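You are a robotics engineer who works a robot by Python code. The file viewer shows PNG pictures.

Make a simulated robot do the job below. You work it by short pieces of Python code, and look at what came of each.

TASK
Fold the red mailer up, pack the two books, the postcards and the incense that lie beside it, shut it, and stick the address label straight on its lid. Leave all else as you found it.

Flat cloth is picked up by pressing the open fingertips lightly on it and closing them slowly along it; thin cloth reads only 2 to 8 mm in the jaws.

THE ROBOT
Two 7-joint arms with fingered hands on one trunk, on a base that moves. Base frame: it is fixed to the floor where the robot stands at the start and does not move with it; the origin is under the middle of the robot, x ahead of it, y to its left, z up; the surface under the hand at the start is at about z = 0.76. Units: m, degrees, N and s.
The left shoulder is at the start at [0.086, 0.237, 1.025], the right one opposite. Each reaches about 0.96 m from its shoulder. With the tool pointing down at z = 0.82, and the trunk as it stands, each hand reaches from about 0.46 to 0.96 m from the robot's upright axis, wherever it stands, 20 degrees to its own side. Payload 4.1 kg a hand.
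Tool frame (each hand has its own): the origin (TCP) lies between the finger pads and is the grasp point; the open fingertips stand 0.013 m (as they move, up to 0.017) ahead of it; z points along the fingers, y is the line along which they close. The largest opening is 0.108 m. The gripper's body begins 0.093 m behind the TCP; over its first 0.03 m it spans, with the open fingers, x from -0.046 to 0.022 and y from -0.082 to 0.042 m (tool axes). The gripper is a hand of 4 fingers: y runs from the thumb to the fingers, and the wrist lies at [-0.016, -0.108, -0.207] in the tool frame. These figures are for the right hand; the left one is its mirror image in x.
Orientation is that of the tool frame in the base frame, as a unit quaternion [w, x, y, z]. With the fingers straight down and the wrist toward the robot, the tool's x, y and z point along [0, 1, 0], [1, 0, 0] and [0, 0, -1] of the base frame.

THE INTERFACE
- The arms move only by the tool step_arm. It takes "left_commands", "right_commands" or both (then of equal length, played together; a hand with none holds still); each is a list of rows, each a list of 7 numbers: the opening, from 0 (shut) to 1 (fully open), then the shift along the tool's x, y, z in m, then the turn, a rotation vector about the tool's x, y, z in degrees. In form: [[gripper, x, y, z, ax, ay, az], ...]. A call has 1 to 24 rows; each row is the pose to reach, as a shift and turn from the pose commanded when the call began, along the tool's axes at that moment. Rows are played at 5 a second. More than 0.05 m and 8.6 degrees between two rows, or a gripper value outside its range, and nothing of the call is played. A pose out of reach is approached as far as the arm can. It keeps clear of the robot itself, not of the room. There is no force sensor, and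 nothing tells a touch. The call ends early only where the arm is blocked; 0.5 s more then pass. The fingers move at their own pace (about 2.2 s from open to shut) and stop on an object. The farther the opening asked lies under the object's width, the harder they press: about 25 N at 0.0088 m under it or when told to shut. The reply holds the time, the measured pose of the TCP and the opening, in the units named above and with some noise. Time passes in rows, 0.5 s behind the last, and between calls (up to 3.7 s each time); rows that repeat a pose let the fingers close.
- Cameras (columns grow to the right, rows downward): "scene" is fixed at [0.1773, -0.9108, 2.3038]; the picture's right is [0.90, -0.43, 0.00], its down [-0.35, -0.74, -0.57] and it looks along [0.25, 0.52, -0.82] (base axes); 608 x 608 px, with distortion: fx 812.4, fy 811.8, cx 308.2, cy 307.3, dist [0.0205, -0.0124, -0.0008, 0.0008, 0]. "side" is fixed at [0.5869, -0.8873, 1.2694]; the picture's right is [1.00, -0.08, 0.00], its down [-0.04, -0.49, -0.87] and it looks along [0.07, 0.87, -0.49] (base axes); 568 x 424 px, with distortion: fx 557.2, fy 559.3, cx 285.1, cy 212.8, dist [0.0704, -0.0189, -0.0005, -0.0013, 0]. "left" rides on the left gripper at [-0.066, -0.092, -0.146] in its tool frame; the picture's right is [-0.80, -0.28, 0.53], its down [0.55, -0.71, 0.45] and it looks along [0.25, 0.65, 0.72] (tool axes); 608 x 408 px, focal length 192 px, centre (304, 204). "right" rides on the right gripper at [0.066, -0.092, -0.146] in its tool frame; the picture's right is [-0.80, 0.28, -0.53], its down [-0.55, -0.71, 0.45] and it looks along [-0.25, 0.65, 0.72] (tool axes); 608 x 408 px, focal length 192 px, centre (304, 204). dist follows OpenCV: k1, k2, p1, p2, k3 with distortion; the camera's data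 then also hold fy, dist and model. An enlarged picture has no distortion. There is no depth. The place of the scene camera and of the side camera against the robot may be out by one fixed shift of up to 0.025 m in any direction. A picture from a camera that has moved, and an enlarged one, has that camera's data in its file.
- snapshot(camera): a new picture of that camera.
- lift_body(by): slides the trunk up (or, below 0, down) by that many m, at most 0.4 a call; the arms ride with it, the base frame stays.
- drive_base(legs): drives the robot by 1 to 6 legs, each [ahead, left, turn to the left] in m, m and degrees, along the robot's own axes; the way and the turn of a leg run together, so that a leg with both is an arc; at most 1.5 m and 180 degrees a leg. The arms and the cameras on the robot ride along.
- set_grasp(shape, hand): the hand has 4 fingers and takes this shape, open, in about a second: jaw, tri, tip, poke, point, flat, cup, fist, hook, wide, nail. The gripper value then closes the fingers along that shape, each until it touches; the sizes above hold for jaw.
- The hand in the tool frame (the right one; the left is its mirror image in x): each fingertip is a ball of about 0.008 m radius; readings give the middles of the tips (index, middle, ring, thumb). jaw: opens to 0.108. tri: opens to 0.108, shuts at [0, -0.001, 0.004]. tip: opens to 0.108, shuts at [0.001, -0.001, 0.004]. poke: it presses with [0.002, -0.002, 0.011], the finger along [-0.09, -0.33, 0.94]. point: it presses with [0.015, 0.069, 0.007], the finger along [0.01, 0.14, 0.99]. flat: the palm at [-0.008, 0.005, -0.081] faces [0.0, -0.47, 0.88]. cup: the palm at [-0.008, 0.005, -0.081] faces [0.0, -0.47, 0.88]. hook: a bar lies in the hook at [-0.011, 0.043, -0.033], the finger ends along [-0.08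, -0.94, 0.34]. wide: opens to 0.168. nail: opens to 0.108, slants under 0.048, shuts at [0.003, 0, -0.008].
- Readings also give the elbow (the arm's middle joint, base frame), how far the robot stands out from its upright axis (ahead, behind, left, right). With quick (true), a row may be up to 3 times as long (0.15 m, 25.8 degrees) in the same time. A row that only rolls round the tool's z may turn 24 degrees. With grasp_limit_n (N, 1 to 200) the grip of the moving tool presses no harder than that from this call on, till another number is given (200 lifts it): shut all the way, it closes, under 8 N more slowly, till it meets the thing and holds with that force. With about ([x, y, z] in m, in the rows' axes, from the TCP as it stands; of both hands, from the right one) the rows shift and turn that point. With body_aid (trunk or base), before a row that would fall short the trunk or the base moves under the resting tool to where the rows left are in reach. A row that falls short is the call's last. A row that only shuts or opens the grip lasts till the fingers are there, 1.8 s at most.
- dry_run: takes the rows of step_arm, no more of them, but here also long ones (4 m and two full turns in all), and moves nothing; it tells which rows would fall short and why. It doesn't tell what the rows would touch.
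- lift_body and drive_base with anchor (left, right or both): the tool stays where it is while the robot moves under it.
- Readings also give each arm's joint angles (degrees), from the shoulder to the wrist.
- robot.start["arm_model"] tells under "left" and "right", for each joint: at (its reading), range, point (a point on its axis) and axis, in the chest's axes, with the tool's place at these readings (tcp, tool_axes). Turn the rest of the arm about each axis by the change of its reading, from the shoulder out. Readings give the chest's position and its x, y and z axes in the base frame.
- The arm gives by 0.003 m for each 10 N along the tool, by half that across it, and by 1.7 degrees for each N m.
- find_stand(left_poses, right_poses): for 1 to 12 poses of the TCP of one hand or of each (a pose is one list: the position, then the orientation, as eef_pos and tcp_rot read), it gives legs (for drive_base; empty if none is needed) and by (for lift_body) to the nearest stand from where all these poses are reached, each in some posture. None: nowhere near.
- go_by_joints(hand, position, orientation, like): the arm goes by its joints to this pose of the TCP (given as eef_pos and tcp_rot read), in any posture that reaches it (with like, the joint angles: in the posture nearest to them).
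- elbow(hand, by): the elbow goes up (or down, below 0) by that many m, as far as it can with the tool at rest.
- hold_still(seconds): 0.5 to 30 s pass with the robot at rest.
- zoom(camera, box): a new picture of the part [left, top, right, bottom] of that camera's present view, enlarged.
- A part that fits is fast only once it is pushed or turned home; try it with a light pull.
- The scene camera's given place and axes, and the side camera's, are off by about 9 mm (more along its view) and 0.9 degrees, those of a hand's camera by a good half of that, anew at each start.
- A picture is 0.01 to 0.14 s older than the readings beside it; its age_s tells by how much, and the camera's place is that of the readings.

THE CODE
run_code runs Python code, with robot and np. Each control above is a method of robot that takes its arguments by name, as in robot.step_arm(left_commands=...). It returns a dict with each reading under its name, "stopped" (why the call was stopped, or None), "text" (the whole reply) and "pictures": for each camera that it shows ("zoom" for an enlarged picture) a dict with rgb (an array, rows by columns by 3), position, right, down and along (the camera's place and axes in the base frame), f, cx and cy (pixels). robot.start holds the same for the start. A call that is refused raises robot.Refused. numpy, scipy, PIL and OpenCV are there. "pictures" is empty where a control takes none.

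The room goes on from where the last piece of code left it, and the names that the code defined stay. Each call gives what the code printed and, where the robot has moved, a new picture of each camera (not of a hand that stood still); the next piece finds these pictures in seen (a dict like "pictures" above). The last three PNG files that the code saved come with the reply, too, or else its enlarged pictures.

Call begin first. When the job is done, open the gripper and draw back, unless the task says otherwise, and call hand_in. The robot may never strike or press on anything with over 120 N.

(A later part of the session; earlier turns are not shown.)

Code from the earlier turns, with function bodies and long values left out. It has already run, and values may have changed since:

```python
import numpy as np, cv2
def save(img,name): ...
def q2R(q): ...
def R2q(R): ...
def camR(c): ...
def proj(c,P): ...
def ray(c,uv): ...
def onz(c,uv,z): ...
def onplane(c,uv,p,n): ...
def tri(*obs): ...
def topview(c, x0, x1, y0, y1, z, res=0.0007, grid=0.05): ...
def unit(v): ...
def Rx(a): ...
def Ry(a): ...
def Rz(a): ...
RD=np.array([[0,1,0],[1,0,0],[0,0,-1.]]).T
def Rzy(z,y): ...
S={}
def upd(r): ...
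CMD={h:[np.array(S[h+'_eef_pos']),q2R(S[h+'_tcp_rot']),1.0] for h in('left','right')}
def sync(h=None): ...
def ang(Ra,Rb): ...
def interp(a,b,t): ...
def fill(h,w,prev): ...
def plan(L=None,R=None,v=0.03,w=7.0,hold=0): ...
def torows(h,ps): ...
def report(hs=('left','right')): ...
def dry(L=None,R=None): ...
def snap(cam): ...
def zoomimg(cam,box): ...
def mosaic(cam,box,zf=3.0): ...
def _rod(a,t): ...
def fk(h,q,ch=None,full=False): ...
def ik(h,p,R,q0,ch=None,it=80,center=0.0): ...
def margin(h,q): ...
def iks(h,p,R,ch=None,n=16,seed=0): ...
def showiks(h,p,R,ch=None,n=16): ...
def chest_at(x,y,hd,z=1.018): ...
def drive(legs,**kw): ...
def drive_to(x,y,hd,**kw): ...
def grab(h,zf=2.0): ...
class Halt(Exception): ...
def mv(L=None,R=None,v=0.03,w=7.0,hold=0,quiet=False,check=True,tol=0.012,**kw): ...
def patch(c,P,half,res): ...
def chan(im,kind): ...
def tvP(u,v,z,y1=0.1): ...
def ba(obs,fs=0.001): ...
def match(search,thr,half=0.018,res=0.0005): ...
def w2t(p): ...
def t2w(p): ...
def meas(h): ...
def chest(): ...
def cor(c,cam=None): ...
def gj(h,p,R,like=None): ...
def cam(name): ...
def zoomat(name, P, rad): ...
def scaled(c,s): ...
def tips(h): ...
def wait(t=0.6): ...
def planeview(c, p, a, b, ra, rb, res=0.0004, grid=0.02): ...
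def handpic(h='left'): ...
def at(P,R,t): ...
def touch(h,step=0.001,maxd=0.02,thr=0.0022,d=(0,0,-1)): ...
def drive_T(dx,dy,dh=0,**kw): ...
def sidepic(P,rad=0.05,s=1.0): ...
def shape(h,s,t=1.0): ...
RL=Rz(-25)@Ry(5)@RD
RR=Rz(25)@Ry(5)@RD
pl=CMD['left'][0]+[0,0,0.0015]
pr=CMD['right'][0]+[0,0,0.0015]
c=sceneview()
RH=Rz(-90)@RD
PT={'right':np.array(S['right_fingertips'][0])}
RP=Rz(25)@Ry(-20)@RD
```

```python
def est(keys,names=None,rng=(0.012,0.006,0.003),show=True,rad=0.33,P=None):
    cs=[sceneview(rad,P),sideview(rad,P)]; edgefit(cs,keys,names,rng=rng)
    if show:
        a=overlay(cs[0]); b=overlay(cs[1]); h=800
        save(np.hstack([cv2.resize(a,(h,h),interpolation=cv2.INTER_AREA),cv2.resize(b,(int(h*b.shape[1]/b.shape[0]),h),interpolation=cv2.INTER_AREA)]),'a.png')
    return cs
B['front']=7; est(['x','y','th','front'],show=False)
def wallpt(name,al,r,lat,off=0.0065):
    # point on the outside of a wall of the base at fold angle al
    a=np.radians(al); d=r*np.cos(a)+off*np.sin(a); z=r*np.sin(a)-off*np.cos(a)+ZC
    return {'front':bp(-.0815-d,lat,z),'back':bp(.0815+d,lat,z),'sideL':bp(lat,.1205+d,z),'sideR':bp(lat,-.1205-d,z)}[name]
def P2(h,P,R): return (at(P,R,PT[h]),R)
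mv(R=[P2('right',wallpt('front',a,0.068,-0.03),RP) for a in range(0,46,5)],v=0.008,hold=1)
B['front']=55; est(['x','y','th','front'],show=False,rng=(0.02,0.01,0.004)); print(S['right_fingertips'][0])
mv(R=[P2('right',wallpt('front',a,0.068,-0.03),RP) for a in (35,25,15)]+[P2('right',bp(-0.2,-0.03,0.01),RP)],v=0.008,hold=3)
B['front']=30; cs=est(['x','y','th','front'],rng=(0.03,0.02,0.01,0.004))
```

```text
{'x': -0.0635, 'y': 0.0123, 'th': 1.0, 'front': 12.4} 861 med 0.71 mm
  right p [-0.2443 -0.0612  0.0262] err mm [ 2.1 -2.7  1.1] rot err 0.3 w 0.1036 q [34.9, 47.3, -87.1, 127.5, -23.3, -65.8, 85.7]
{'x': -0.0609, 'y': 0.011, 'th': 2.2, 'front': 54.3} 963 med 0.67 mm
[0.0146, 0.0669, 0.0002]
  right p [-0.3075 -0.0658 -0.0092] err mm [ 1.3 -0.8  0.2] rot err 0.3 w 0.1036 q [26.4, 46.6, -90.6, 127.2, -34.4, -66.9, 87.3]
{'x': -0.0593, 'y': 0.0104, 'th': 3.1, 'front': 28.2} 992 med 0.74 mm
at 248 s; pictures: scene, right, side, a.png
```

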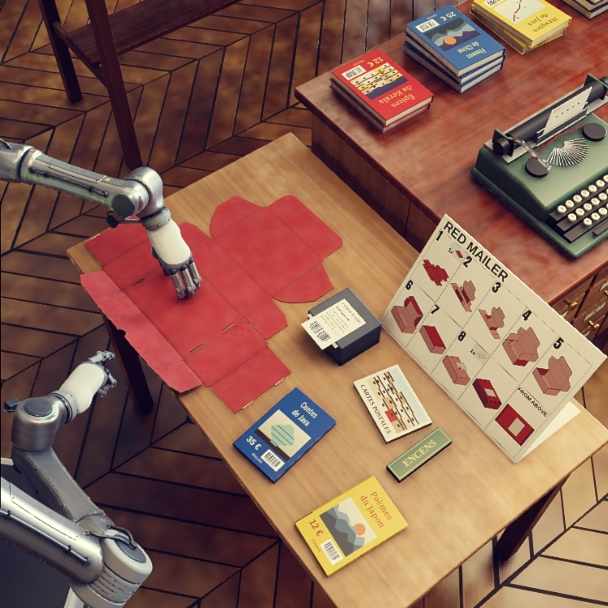

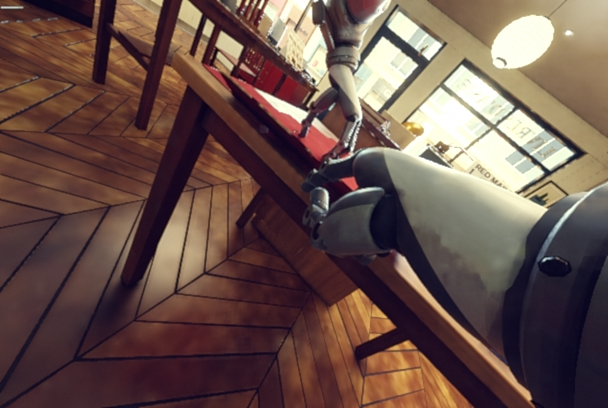

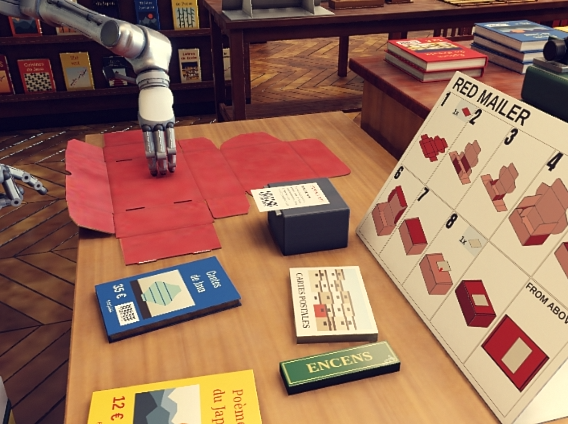

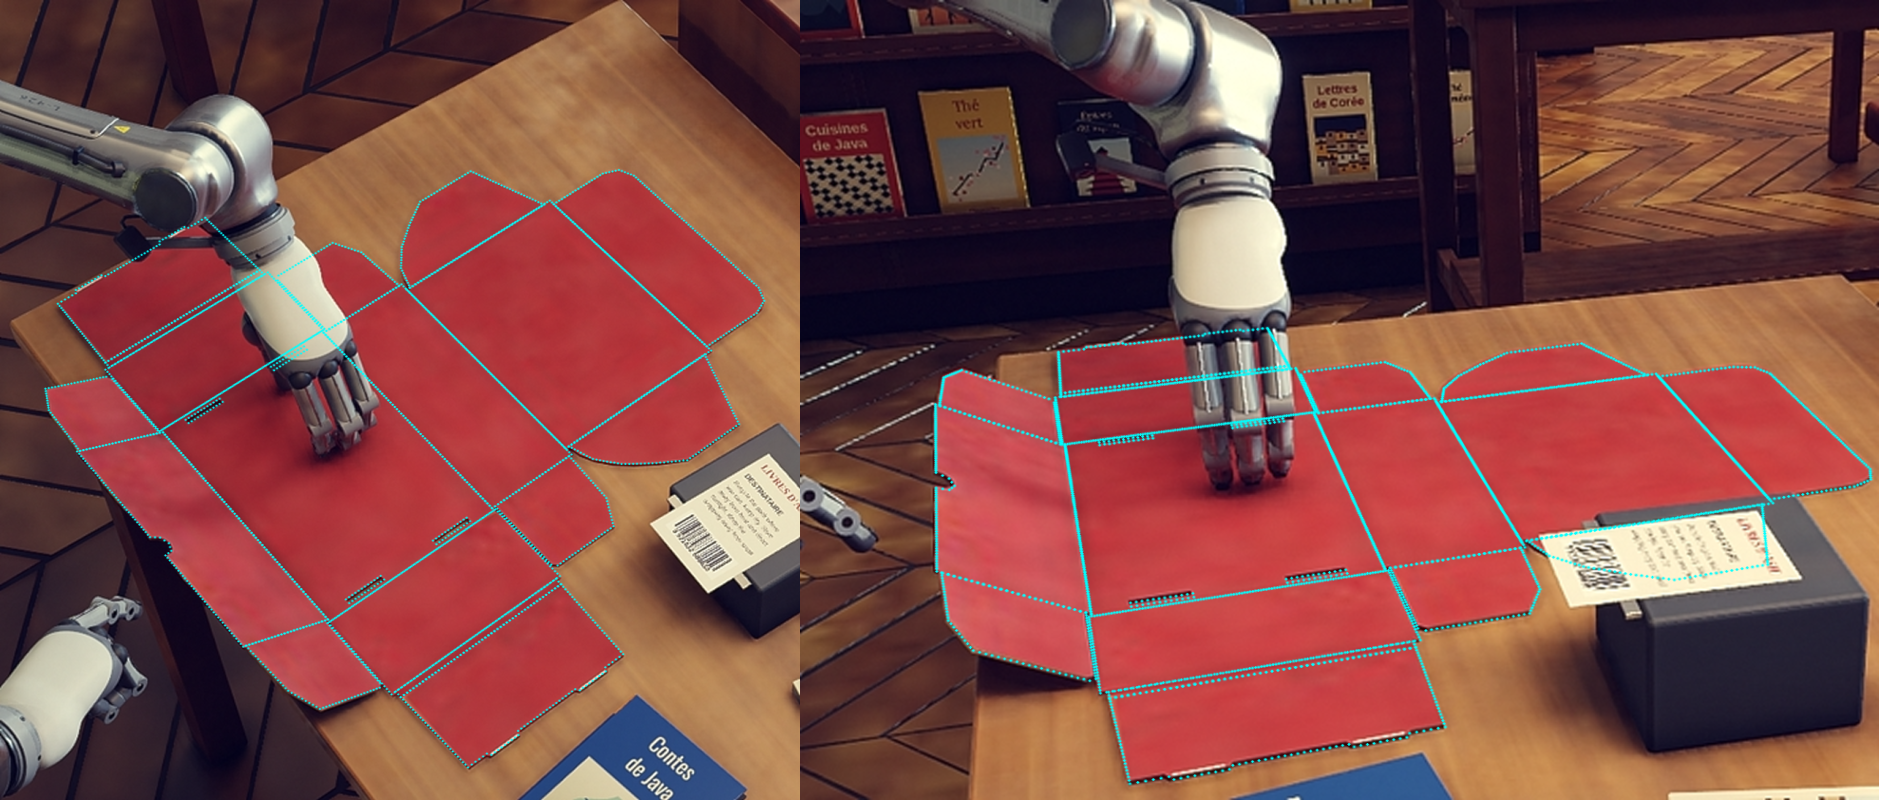

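```python
def hold(h,x,y,R=None,g=0.7,press=0.006):
    k={'left':'L','right':'R'}[h]
    R=bR(Rz(-90 if h=='left' else 90)@RD) if R is None else R
    p=CMD[h][0].copy()
    if p[2]<0.03: mv(**{k:[([p[0],p[1],0.03],)]},quiet=True)
    mv(**{k:[(bp(x,y,0.03),R,g)]},hold=2,quiet=True)
    mv(**{k:[(bp(x,y,0.014),),(bp(x,y,0.011-press),)]},v=0.008,hold=1)
hold('left',0.02,0.0)
mv(R=[P2('right',wallpt('front',a,0.064,-0.0),RP) for a in [10,20]+list(range(25,116,6))],v=0.01,hold=1)
B['front']=115; est(['x','y','th','front'],show=False,rng=(0.02,0.01,0.004)); print(S['right_fingertips'][0])
mv(R=[P2('right',wallpt('front',a,0.064,0),RP) for a in (105,95,85,75,65,55,45)]+[P2('right',bp(-0.16,0,0.04),RP)],v=0.01,hold=3)
B['front']=80; cs=est(['x','y','th','front'],rng=(0.03,0.02,0.01,0.004))
```

```text
left p [-0.0412  0.0092  0.0105] err mm [-1.8 -2.2  5.5] rot err 0.3 w 0.0755 q [63.5, 30.9, -69.8, 77.1, 93.1, -49.9, -39.6]
  right p [-0.1678 -0.0308  0.046 ] err mm [1.  0.4 3.6] rot err 0.5 w 0.0 q [42.7, 43.0, -82.9, 119.7, -12.8, -61.9, 83.7]
{'x': -0.0585, 'y': 0.0101, 'th': 3.0, 'front': 114.4} 782 med 0.72 mm
[0.0149, 0.0691, -0.0001]
  right p [-0.266  -0.037   0.0203] err mm [ 1.5 -0.3 -0.3] rot err 0.3 w 0.0 q [33.5, 42.9, -88.6, 127.6, -25.3, -70.3, 84.7]
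{'x': -0.0583, 'y': 0.0102, 'th': 3.0, 'front': 63.7} 979 med 0.64 mm
at 262 s; pictures: scene, right, left, side, a.png
```

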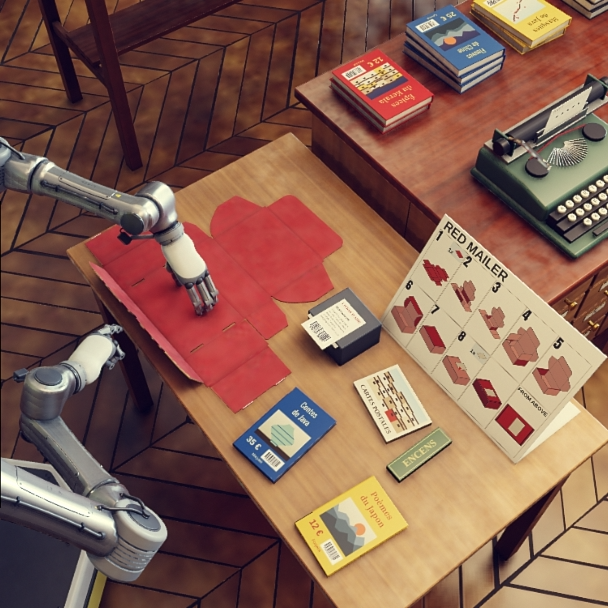

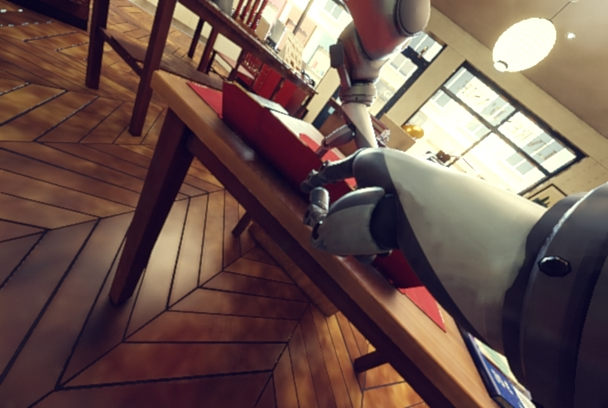

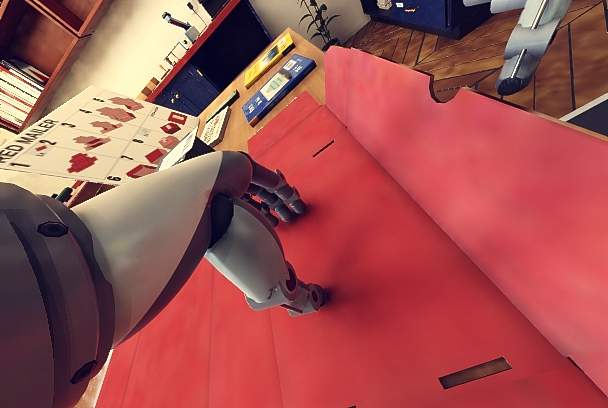

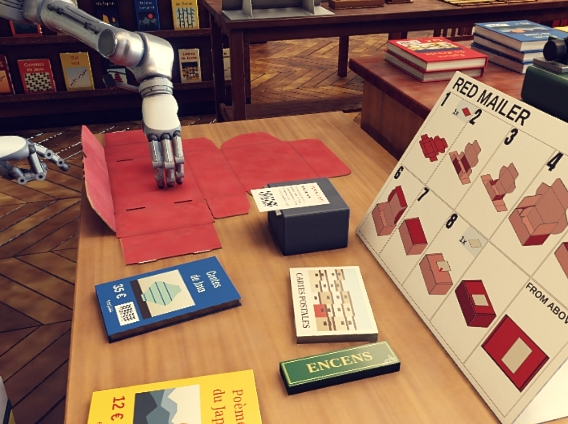

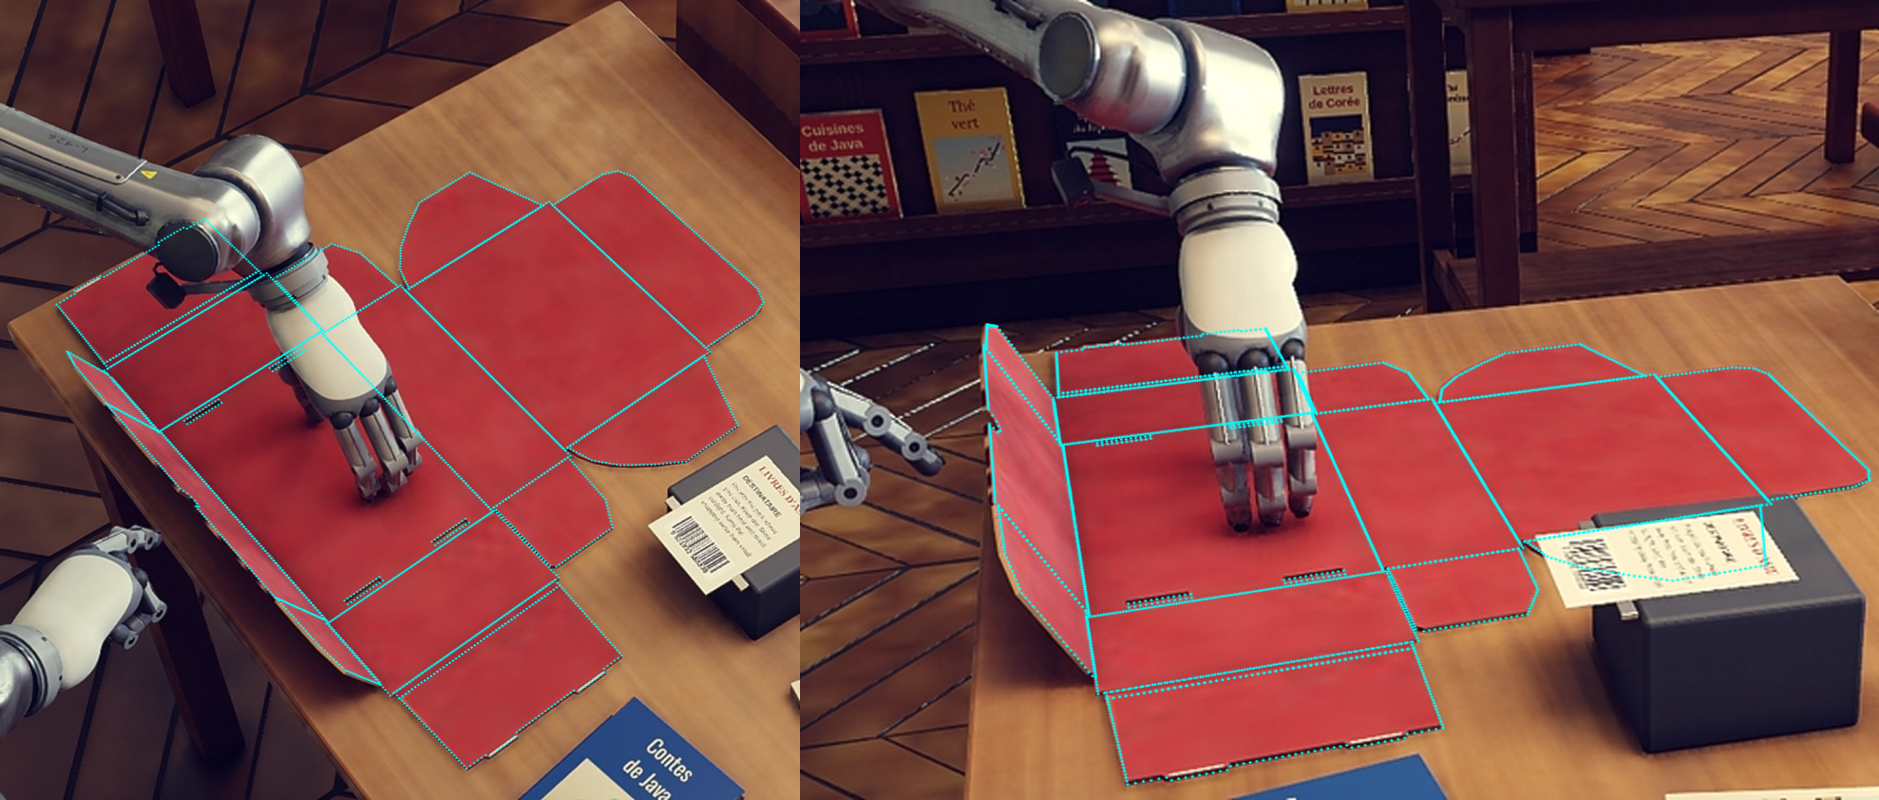

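```python
hold('left',0.038,0.0)
mv(R=[P2('right',wallpt('front',a,0.064,-0.0),RP) for a in [45]+list(range(55,156,5))],v=0.012,hold=1)
B['front']=152; est(['x','y','th','front'],show=False,rng=(0.012,0.006,0.003)); print(S['right_fingertips'][0])
save(sidepic(bp(-0.03,0,0.03),0.15,1.5),'c.png')
mv(R=[P2('right',wallpt('front',a,0.064,0),RP) for a in range(145,65,-10)]+[P2('right',bp(-0.14,0,0.06),RP)],v=0.012,hold=3)
B['front']=86; cs=est(['x','y','th','front'],rng=(0.02,0.01,0.004),show=False)
wait(15); cs=est(['x','y','th','front'],rng=(0.01,0.004))
```

```text
left p [-0.0209  0.0118  0.0106] err mm [-0.6 -0.4  5.6] rot err 0.3 w 0.075 q [63.8, 28.4, -67.5, 70.9, 94.9, -52.3, -44.3]
  right p [-0.1331 -0.0293  0.0221] err mm [0.6 0.2 7.5] rot err 1.8 w 0.0 q [42.1, 41.1, -81.4, 111.0, -14.8, -54.6, 85.0]
{'x': -0.0498, 'y': 0.0136, 'th': 0.2, 'front': 152.0} 827 med 0.93 mm
[0.0162, 0.0731, -0.0024]
  right p [-0.2381 -0.0262  0.0418] err mm [ 0.9 -0.9  1.2] rot err 0.1 w 0.0 q [37.7, 41.8, -86.6, 127.3, -19.7, -70.8, 83.6]
{'x': -0.0492, 'y': 0.0138, 'th': 0.1, 'front': 93.6} 883 med 0.75 mm
{'x': -0.049, 'y': 0.0138, 'th': 0.1, 'front': 98.7} 922 med 0.76 mm
at 289 s; pictures: scene, right, left, side, c.png, a.png
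```

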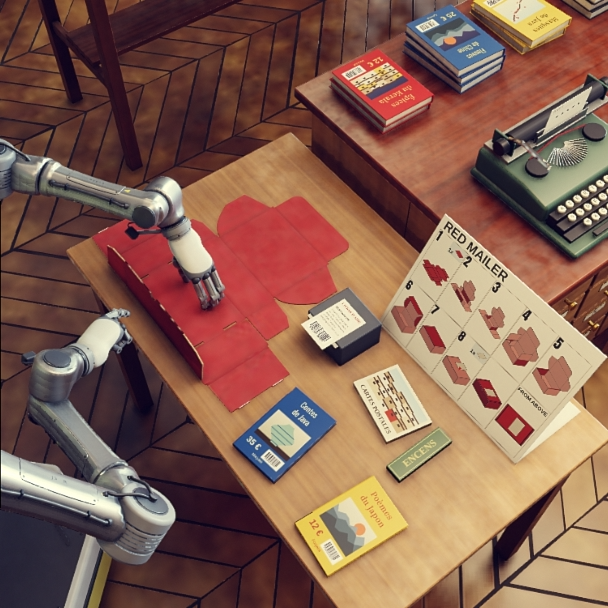

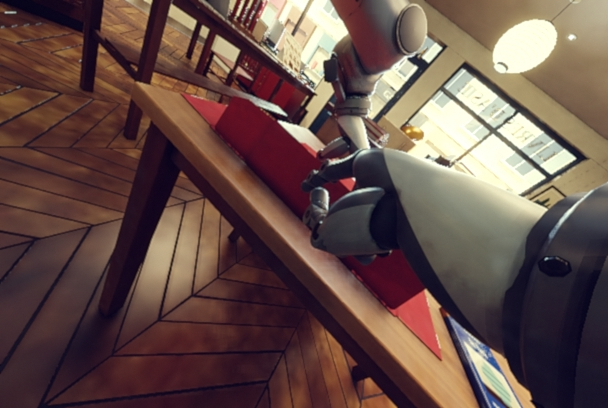

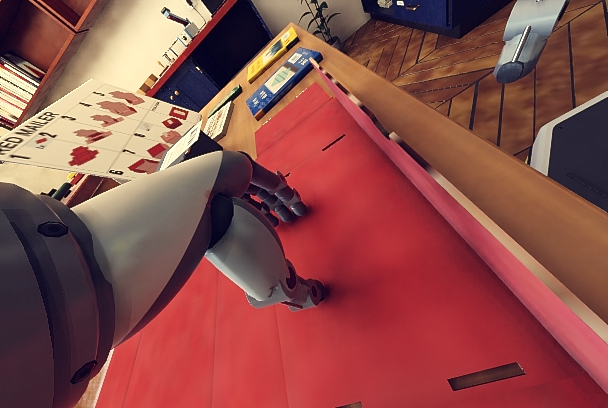

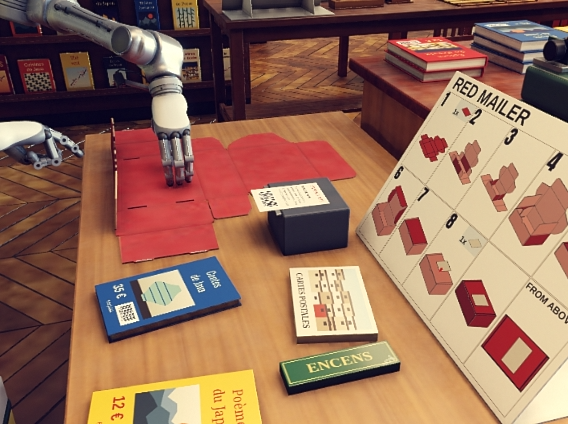

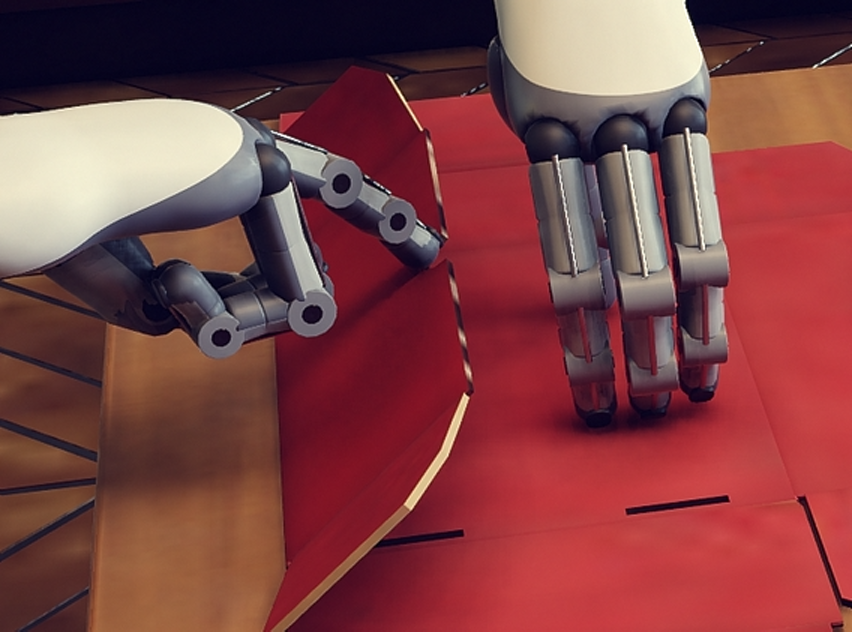

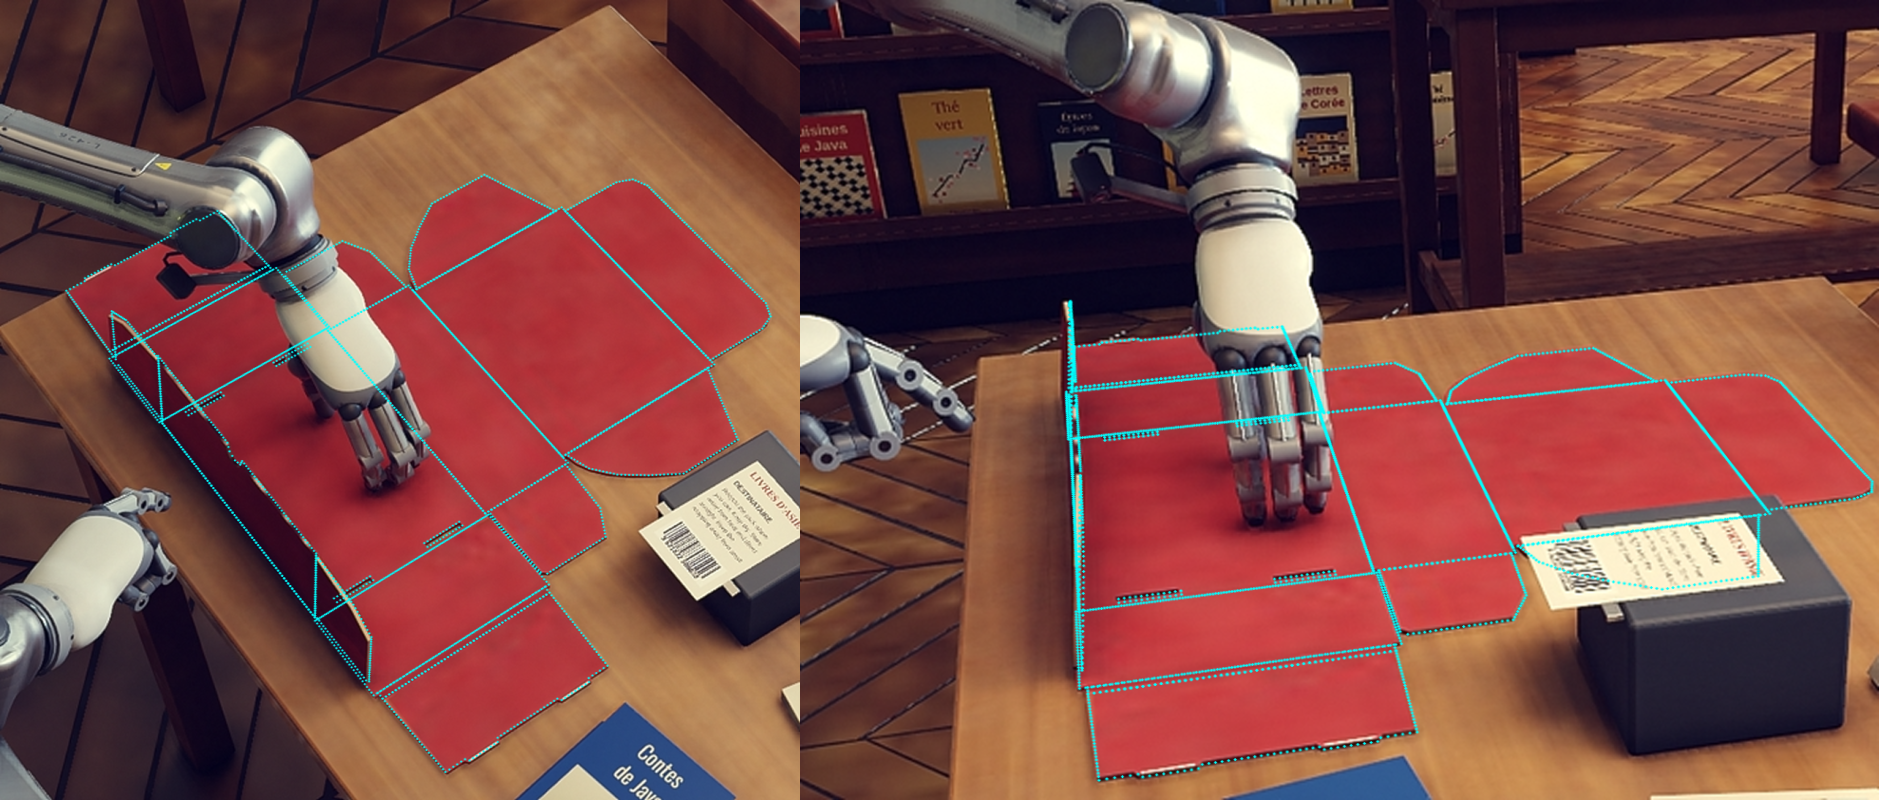

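```python
c1=sceneview(0.2,bp(-0.08,0,0.04),1.6); c2=sideview(0.13,bp(-0.06,0,0.04),2.2)
B['front']=94
nm=['front','feL','feR','base']
save(overlay(c1,names=nm),'a.png'); save(overlay(c2,names=nm),'b.png')
```

```text
at 289 s; pictures: a.png, b.png
```

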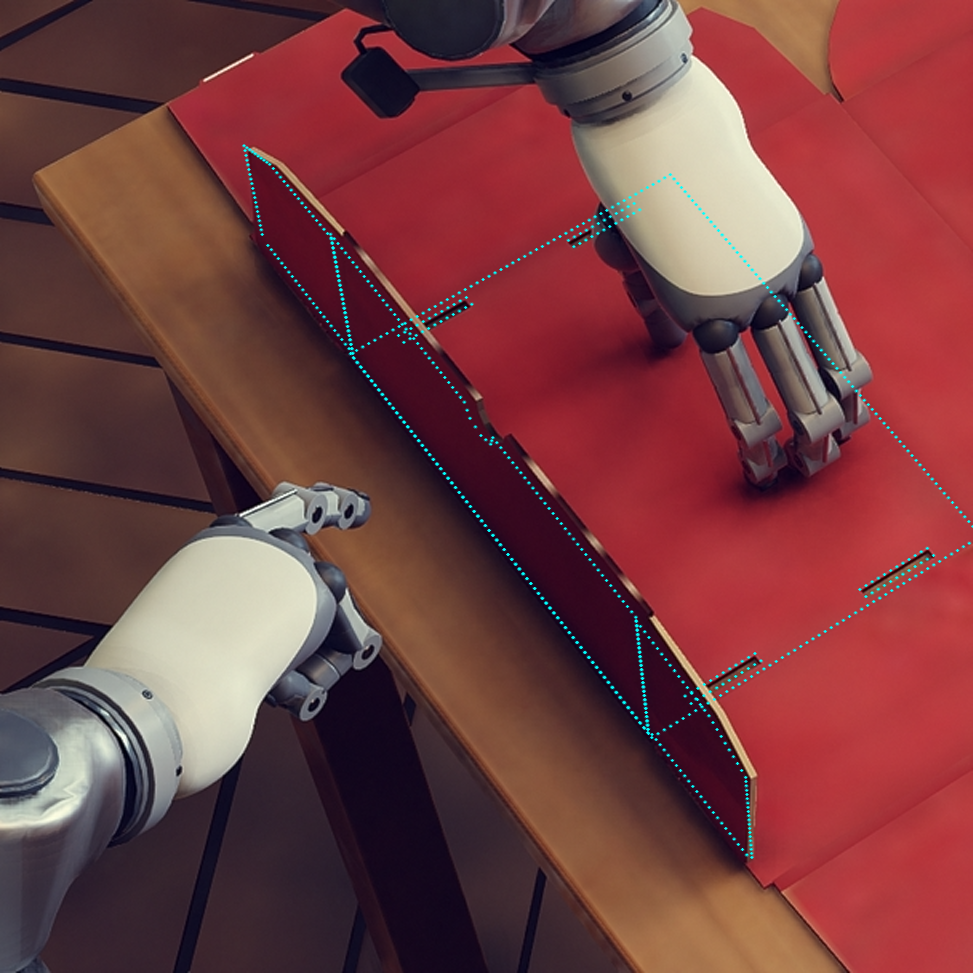

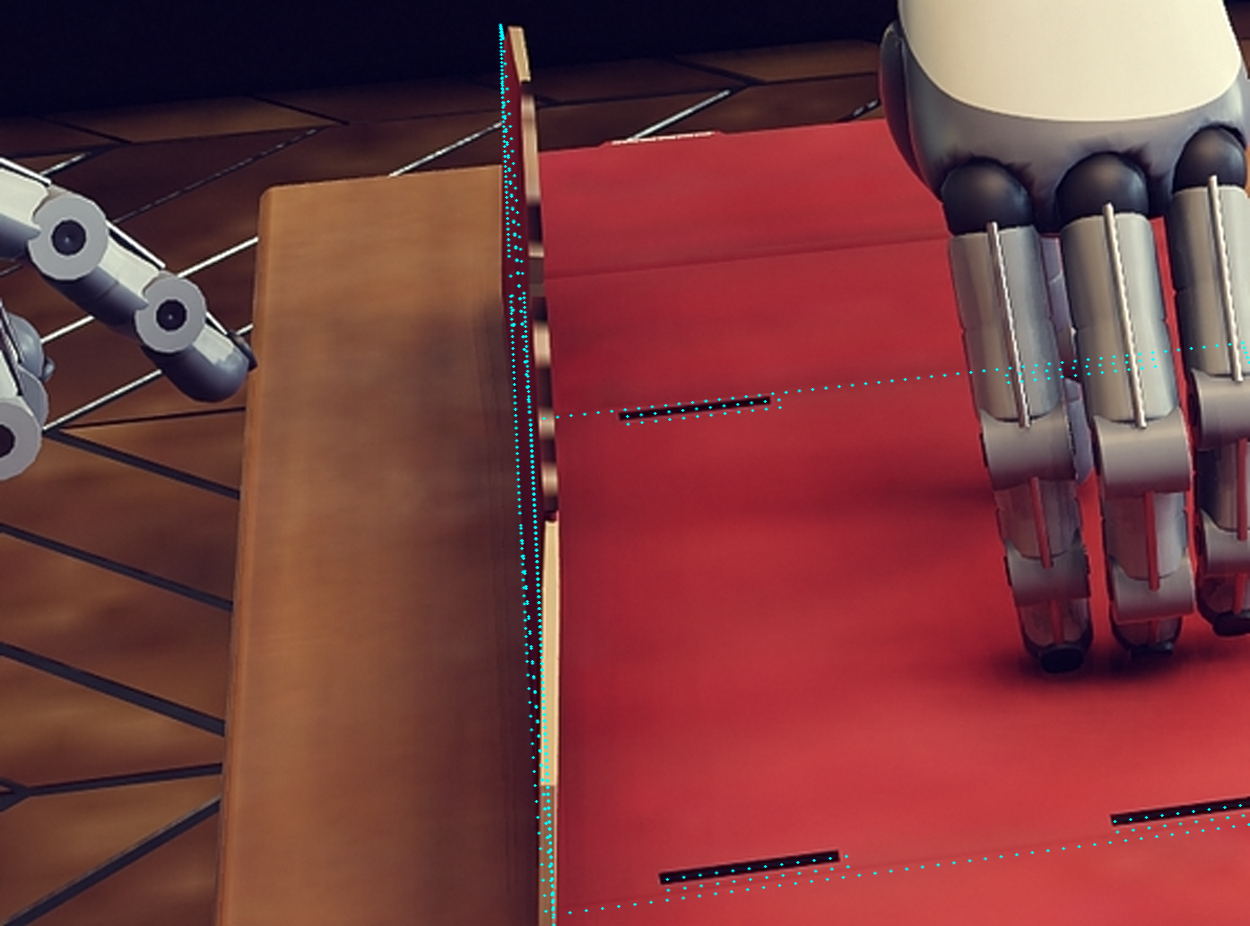

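```python
def topedge(c,name='front'):
    # fold angle from the pale cut edge on top of the wall
    im=c['rgb'].astype(np.float32); g=cv2.GaussianBlur(im[...,1],(0,0),1.5); best=[]
    ys=np.r_[np.linspace(-0.115,-0.015,40),np.linspace(0.015,0.115,40)]
    for a in np.arange(40,125,0.5):
        b=dict(B); b[name]=a; sc=0
        for off,wt in((0,1),(0.004,-0.5),(-0.004,-0.5)):
            uv=(proj(c,pp(name,np.c_[np.full(80,-0.1645),ys,np.full(80,off)],b))-0.5).astype(np.float32)
            sc+=wt*np.mean(cv2.remap(g,uv[None,:,0],uv[None,:,1],cv2.INTER_LINEAR))
        best.append((sc,a))
    return max(best)[::-1]
print(topedge(c1),topedge(c2))
shape('right','poke'); PT['right']=np.array([0.001,0.001,0.004])
RQ=Rz(25)@RD
def inpt(a,r=0.068,lat=-0.035): return wallpt('front',a,r,lat,off=-0.0085)
mv(R=[P2('right',bp(-0.14,-0.035,0.11),RQ),P2('right',bp(-0.045,-0.035,0.11),RQ),P2('right',inpt(112),RQ)],quiet=True)
def unfold(a0):
    mv(R=[P2('right',inpt(a),RQ) for a in np.linspace(105,a0,8)],v=0.01,hold=1,quiet=True)
    c=sceneview(0.2,bp(-0.08,0,0.04),1.6); d=sideview(0.16,bp(-0.06,0,0.04),2.2); print('held',topedge(c),topedge(d))
    mv(R=[P2('right',inpt(a),RQ) for a in np.linspace(a0,112,8)],v=0.01,hold=2,quiet=True)
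    c=sceneview(0.2,bp(-0.08,0,0.04),1.6); d=sideview(0.16,bp(-0.06,0,0.04),2.2); print('rest',topedge(c),topedge(d)); return c,d
c1,c2=unfold(70); save(c2['rgb'],'b.png')
```

```text
(np.float64(98.0), np.float32(50.523525)) (np.float64(98.0), np.float32(59.99693))
right poke None 0.0 [[0.0026, -0.0009, 0.0034], [-0.0105, -0.0037, -0.0499], [-0.0268, -0.0072, -0.0593], [0.0065, -0.0032, -0.0448]]
held (np.float64(76.0), np.float32(28.502438)) (np.float64(110.5), np.float32(34.21267))
rest (np.float64(100.0), np.float32(17.779678)) (np.float64(57.5), np.float32(18.851994))
at 298 s; pictures: scene, right, side, b.png
```

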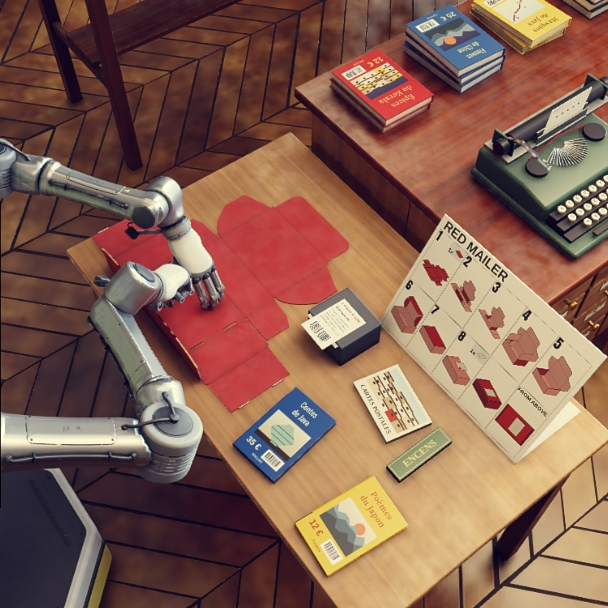

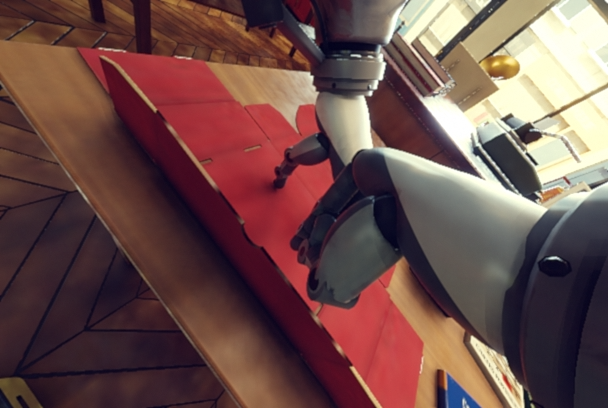

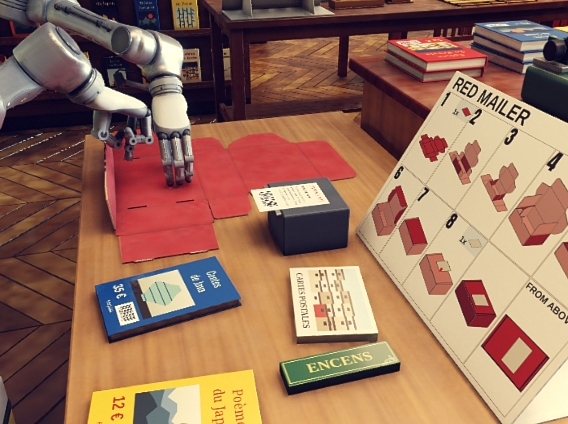

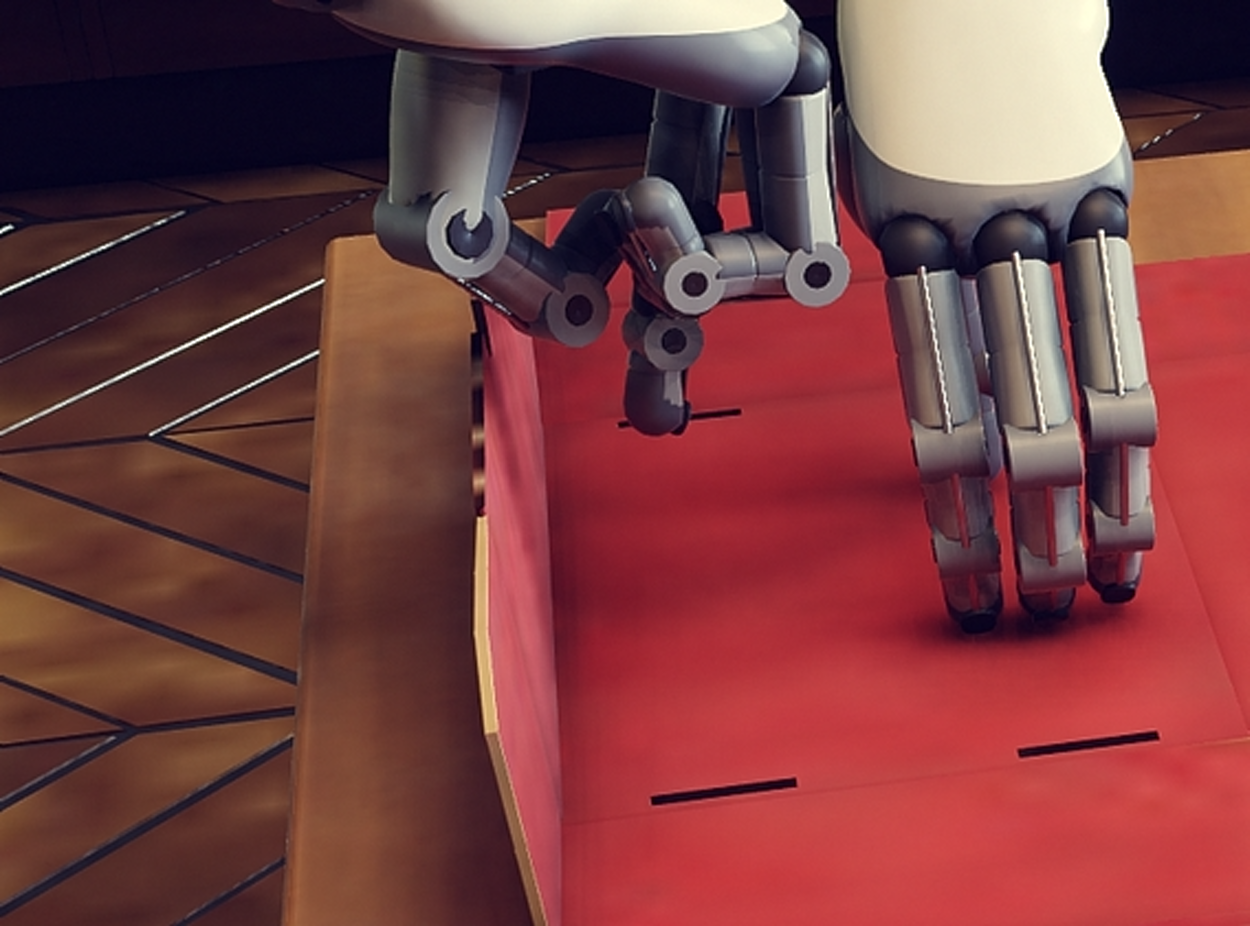

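```python
fit(['front'],[(c2,'front',(-0.1645,-0.118),(481,516))])
fit(['feR'],[(c2,'feR',(-0.147,-0.195),(491,733))])
mv(R=[P2('right',bp(-0.045,-0.035,0.11),RQ),P2('right',bp(-0.12,-0.035,0.11),RQ),P2('right',wallpt('front',70,0.07,-0.035,off=0.0085),RQ)],quiet=True)
def refold(a0):
    mv(R=[P2('right',wallpt('front',a,0.07,-0.035,off=0.0085),RQ) for a in np.linspace(72,a0,8)],v=0.01,hold=1,quiet=True)
    d1=sideview(0.16,bp(-0.06,0,0.04),1.5)
    mv(R=[P2('right',wallpt('front',a,0.07,-0.035,off=0.0085),RQ) for a in np.linspace(a0,65,8)],v=0.01,hold=2,quiet=True)
    d2=sideview(0.16,bp(-0.06,0,0.04),1.5); return d1,d2
def angscale(c,name,p,angs):
    im=c['rgb'].copy()
    for a in angs:
        b=dict(B); b[name]=a; u,v=proj(c,pp(name,p,b)); cv2.circle(im,(int(u),int(v)),2,(0,255,255),-1)
        if a%10==0: cv2.putText(im,'%d'%a,(int(u)-8,int(v)-8),0,0.35,(255,255,0),1)
    return im
d1,d2=refold(105)
save(np.hstack([angscale(d,'front',(-0.1645,-0.118),range(60,130,5))[200:550,150:600] for d in(d1,d2)]).repeat(2,0).repeat(2,1),'b.png')
```

```text
{'front': 85.3097} res mm [-0.2 -1.3]
{'feR': -1.6672} res mm [0.  0.1]
at 305 s; pictures: scene, right, side, b.png
```

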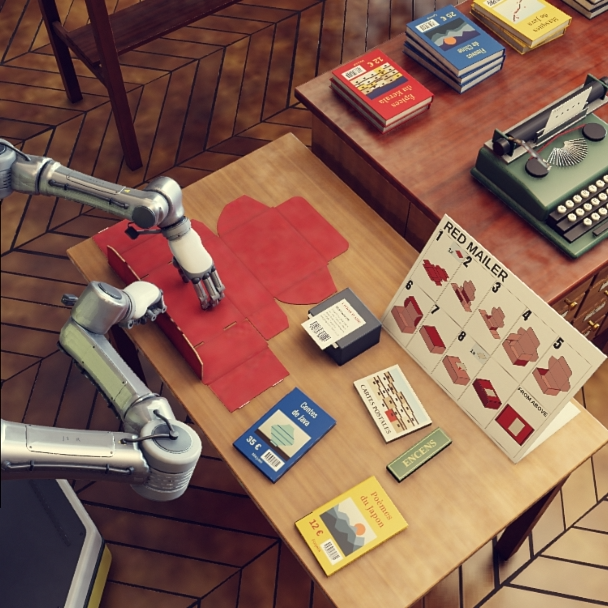

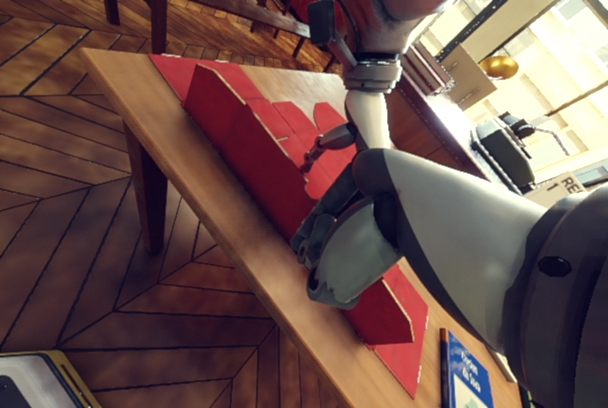

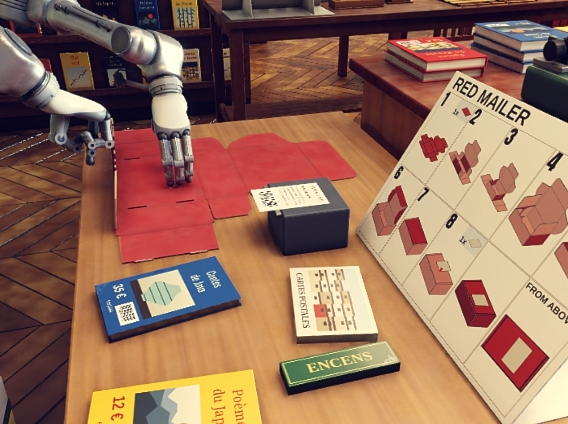

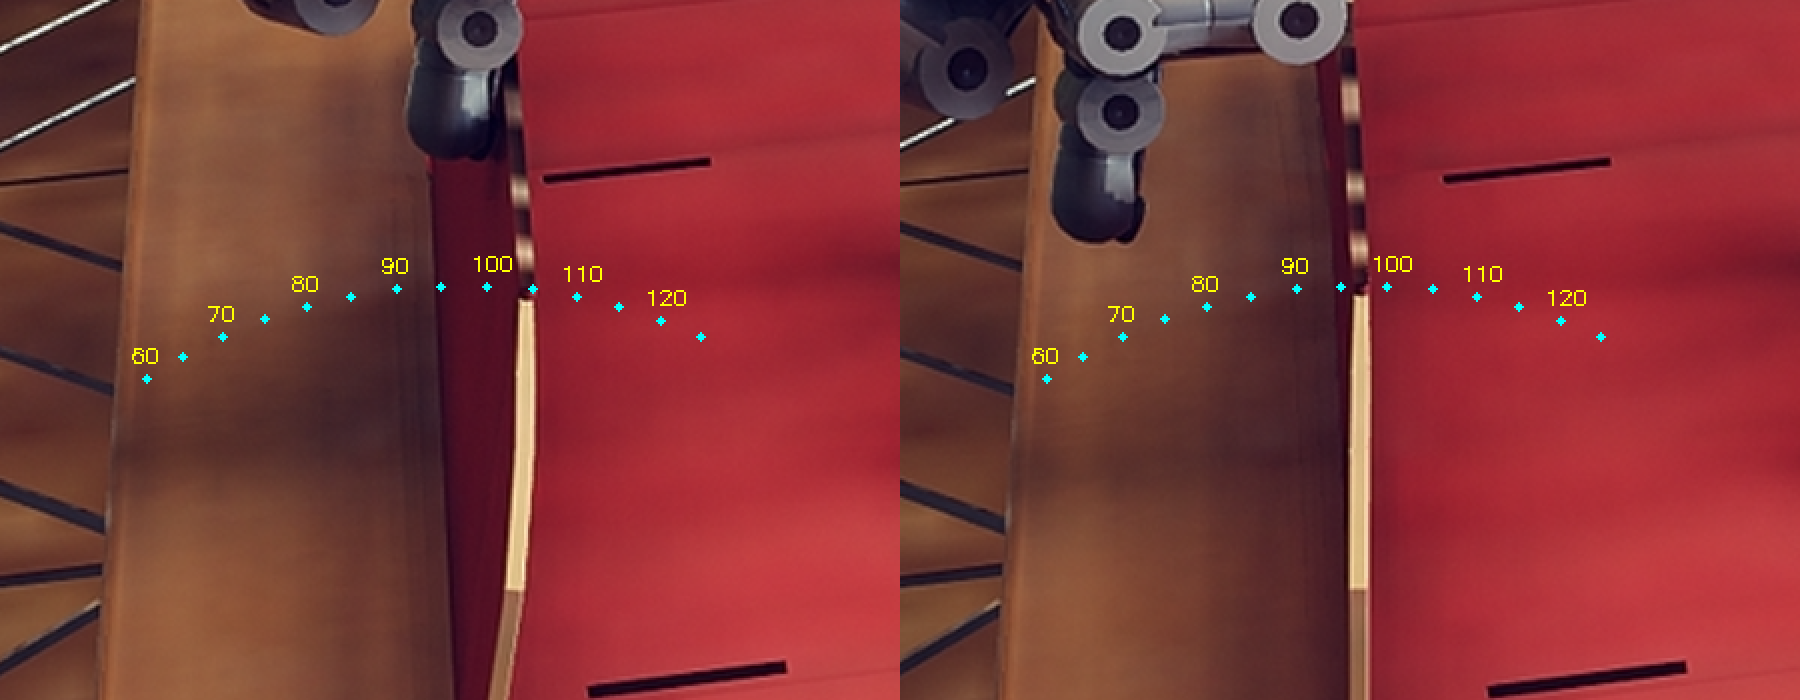

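```python
mv(L=[(CMD['left'][0]+[0,0,0.10],),([0.0,0.38,0.16],)],R=[(bp(-0.125,-0.035,0.13),)],quiet=True)
shape('right','jaw',0.5)
mv(R=[(bp(-0.078,-0.035,0.13),bR(RD),0.35)],hold=3,quiet=True)
mv(R=[(bp(-0.079,-0.035,0.064),)],hold=1,quiet=True)
mv(R=[(None,None,0.0)],hold=3,grasp_limit_n=12); print(S['right_fingertips'])
p=CMD['right'][0].copy()
mv(R=[(p+[0,0.15,0.001],)],v=0.012,hold=1)
B['y']+=0.15; B['front']=92
est(['x','y','th'],rng=(0.03,0.015,0.006,0.003),names=[n for n in PAN if n not in('front','feL','feR')])
```

```text
right jaw None 0.1048 [[0.0087, 0.0604, 0.0037], [-0.0104, 0.0606, 0.0037], [-0.0275, 0.0624, 0.0003], [-0.0069, -0.062, 0.0019]]
  right p [-0.1276 -0.0229  0.0644] err mm [ 0.3 -1.6  0.4] rot err 0.4 w 0.0001 q [57.4, 34.0, -78.9, 115.1, 22.7, -87.8, 93.4]
[[0.0079, 0.005, 0.0042], [-0.01, 0.0043, 0.0036], [-0.0271, 0.0052, 0.0017], [0.0008, -0.0089, 0.0032]]
  right p [-0.1275  0.129   0.0656] err mm [0.4 0.3 0.6] rot err 0.4 w 0.0001 q [63.7, 12.7, -80.0, 97.5, 24.7, -91.6, 96.4]
{'x': -0.0442, 'y': 0.1496, 'th': 0.1} 121 med 1.19 mm
at 320 s; pictures: scene, right, left, side, a.png
```

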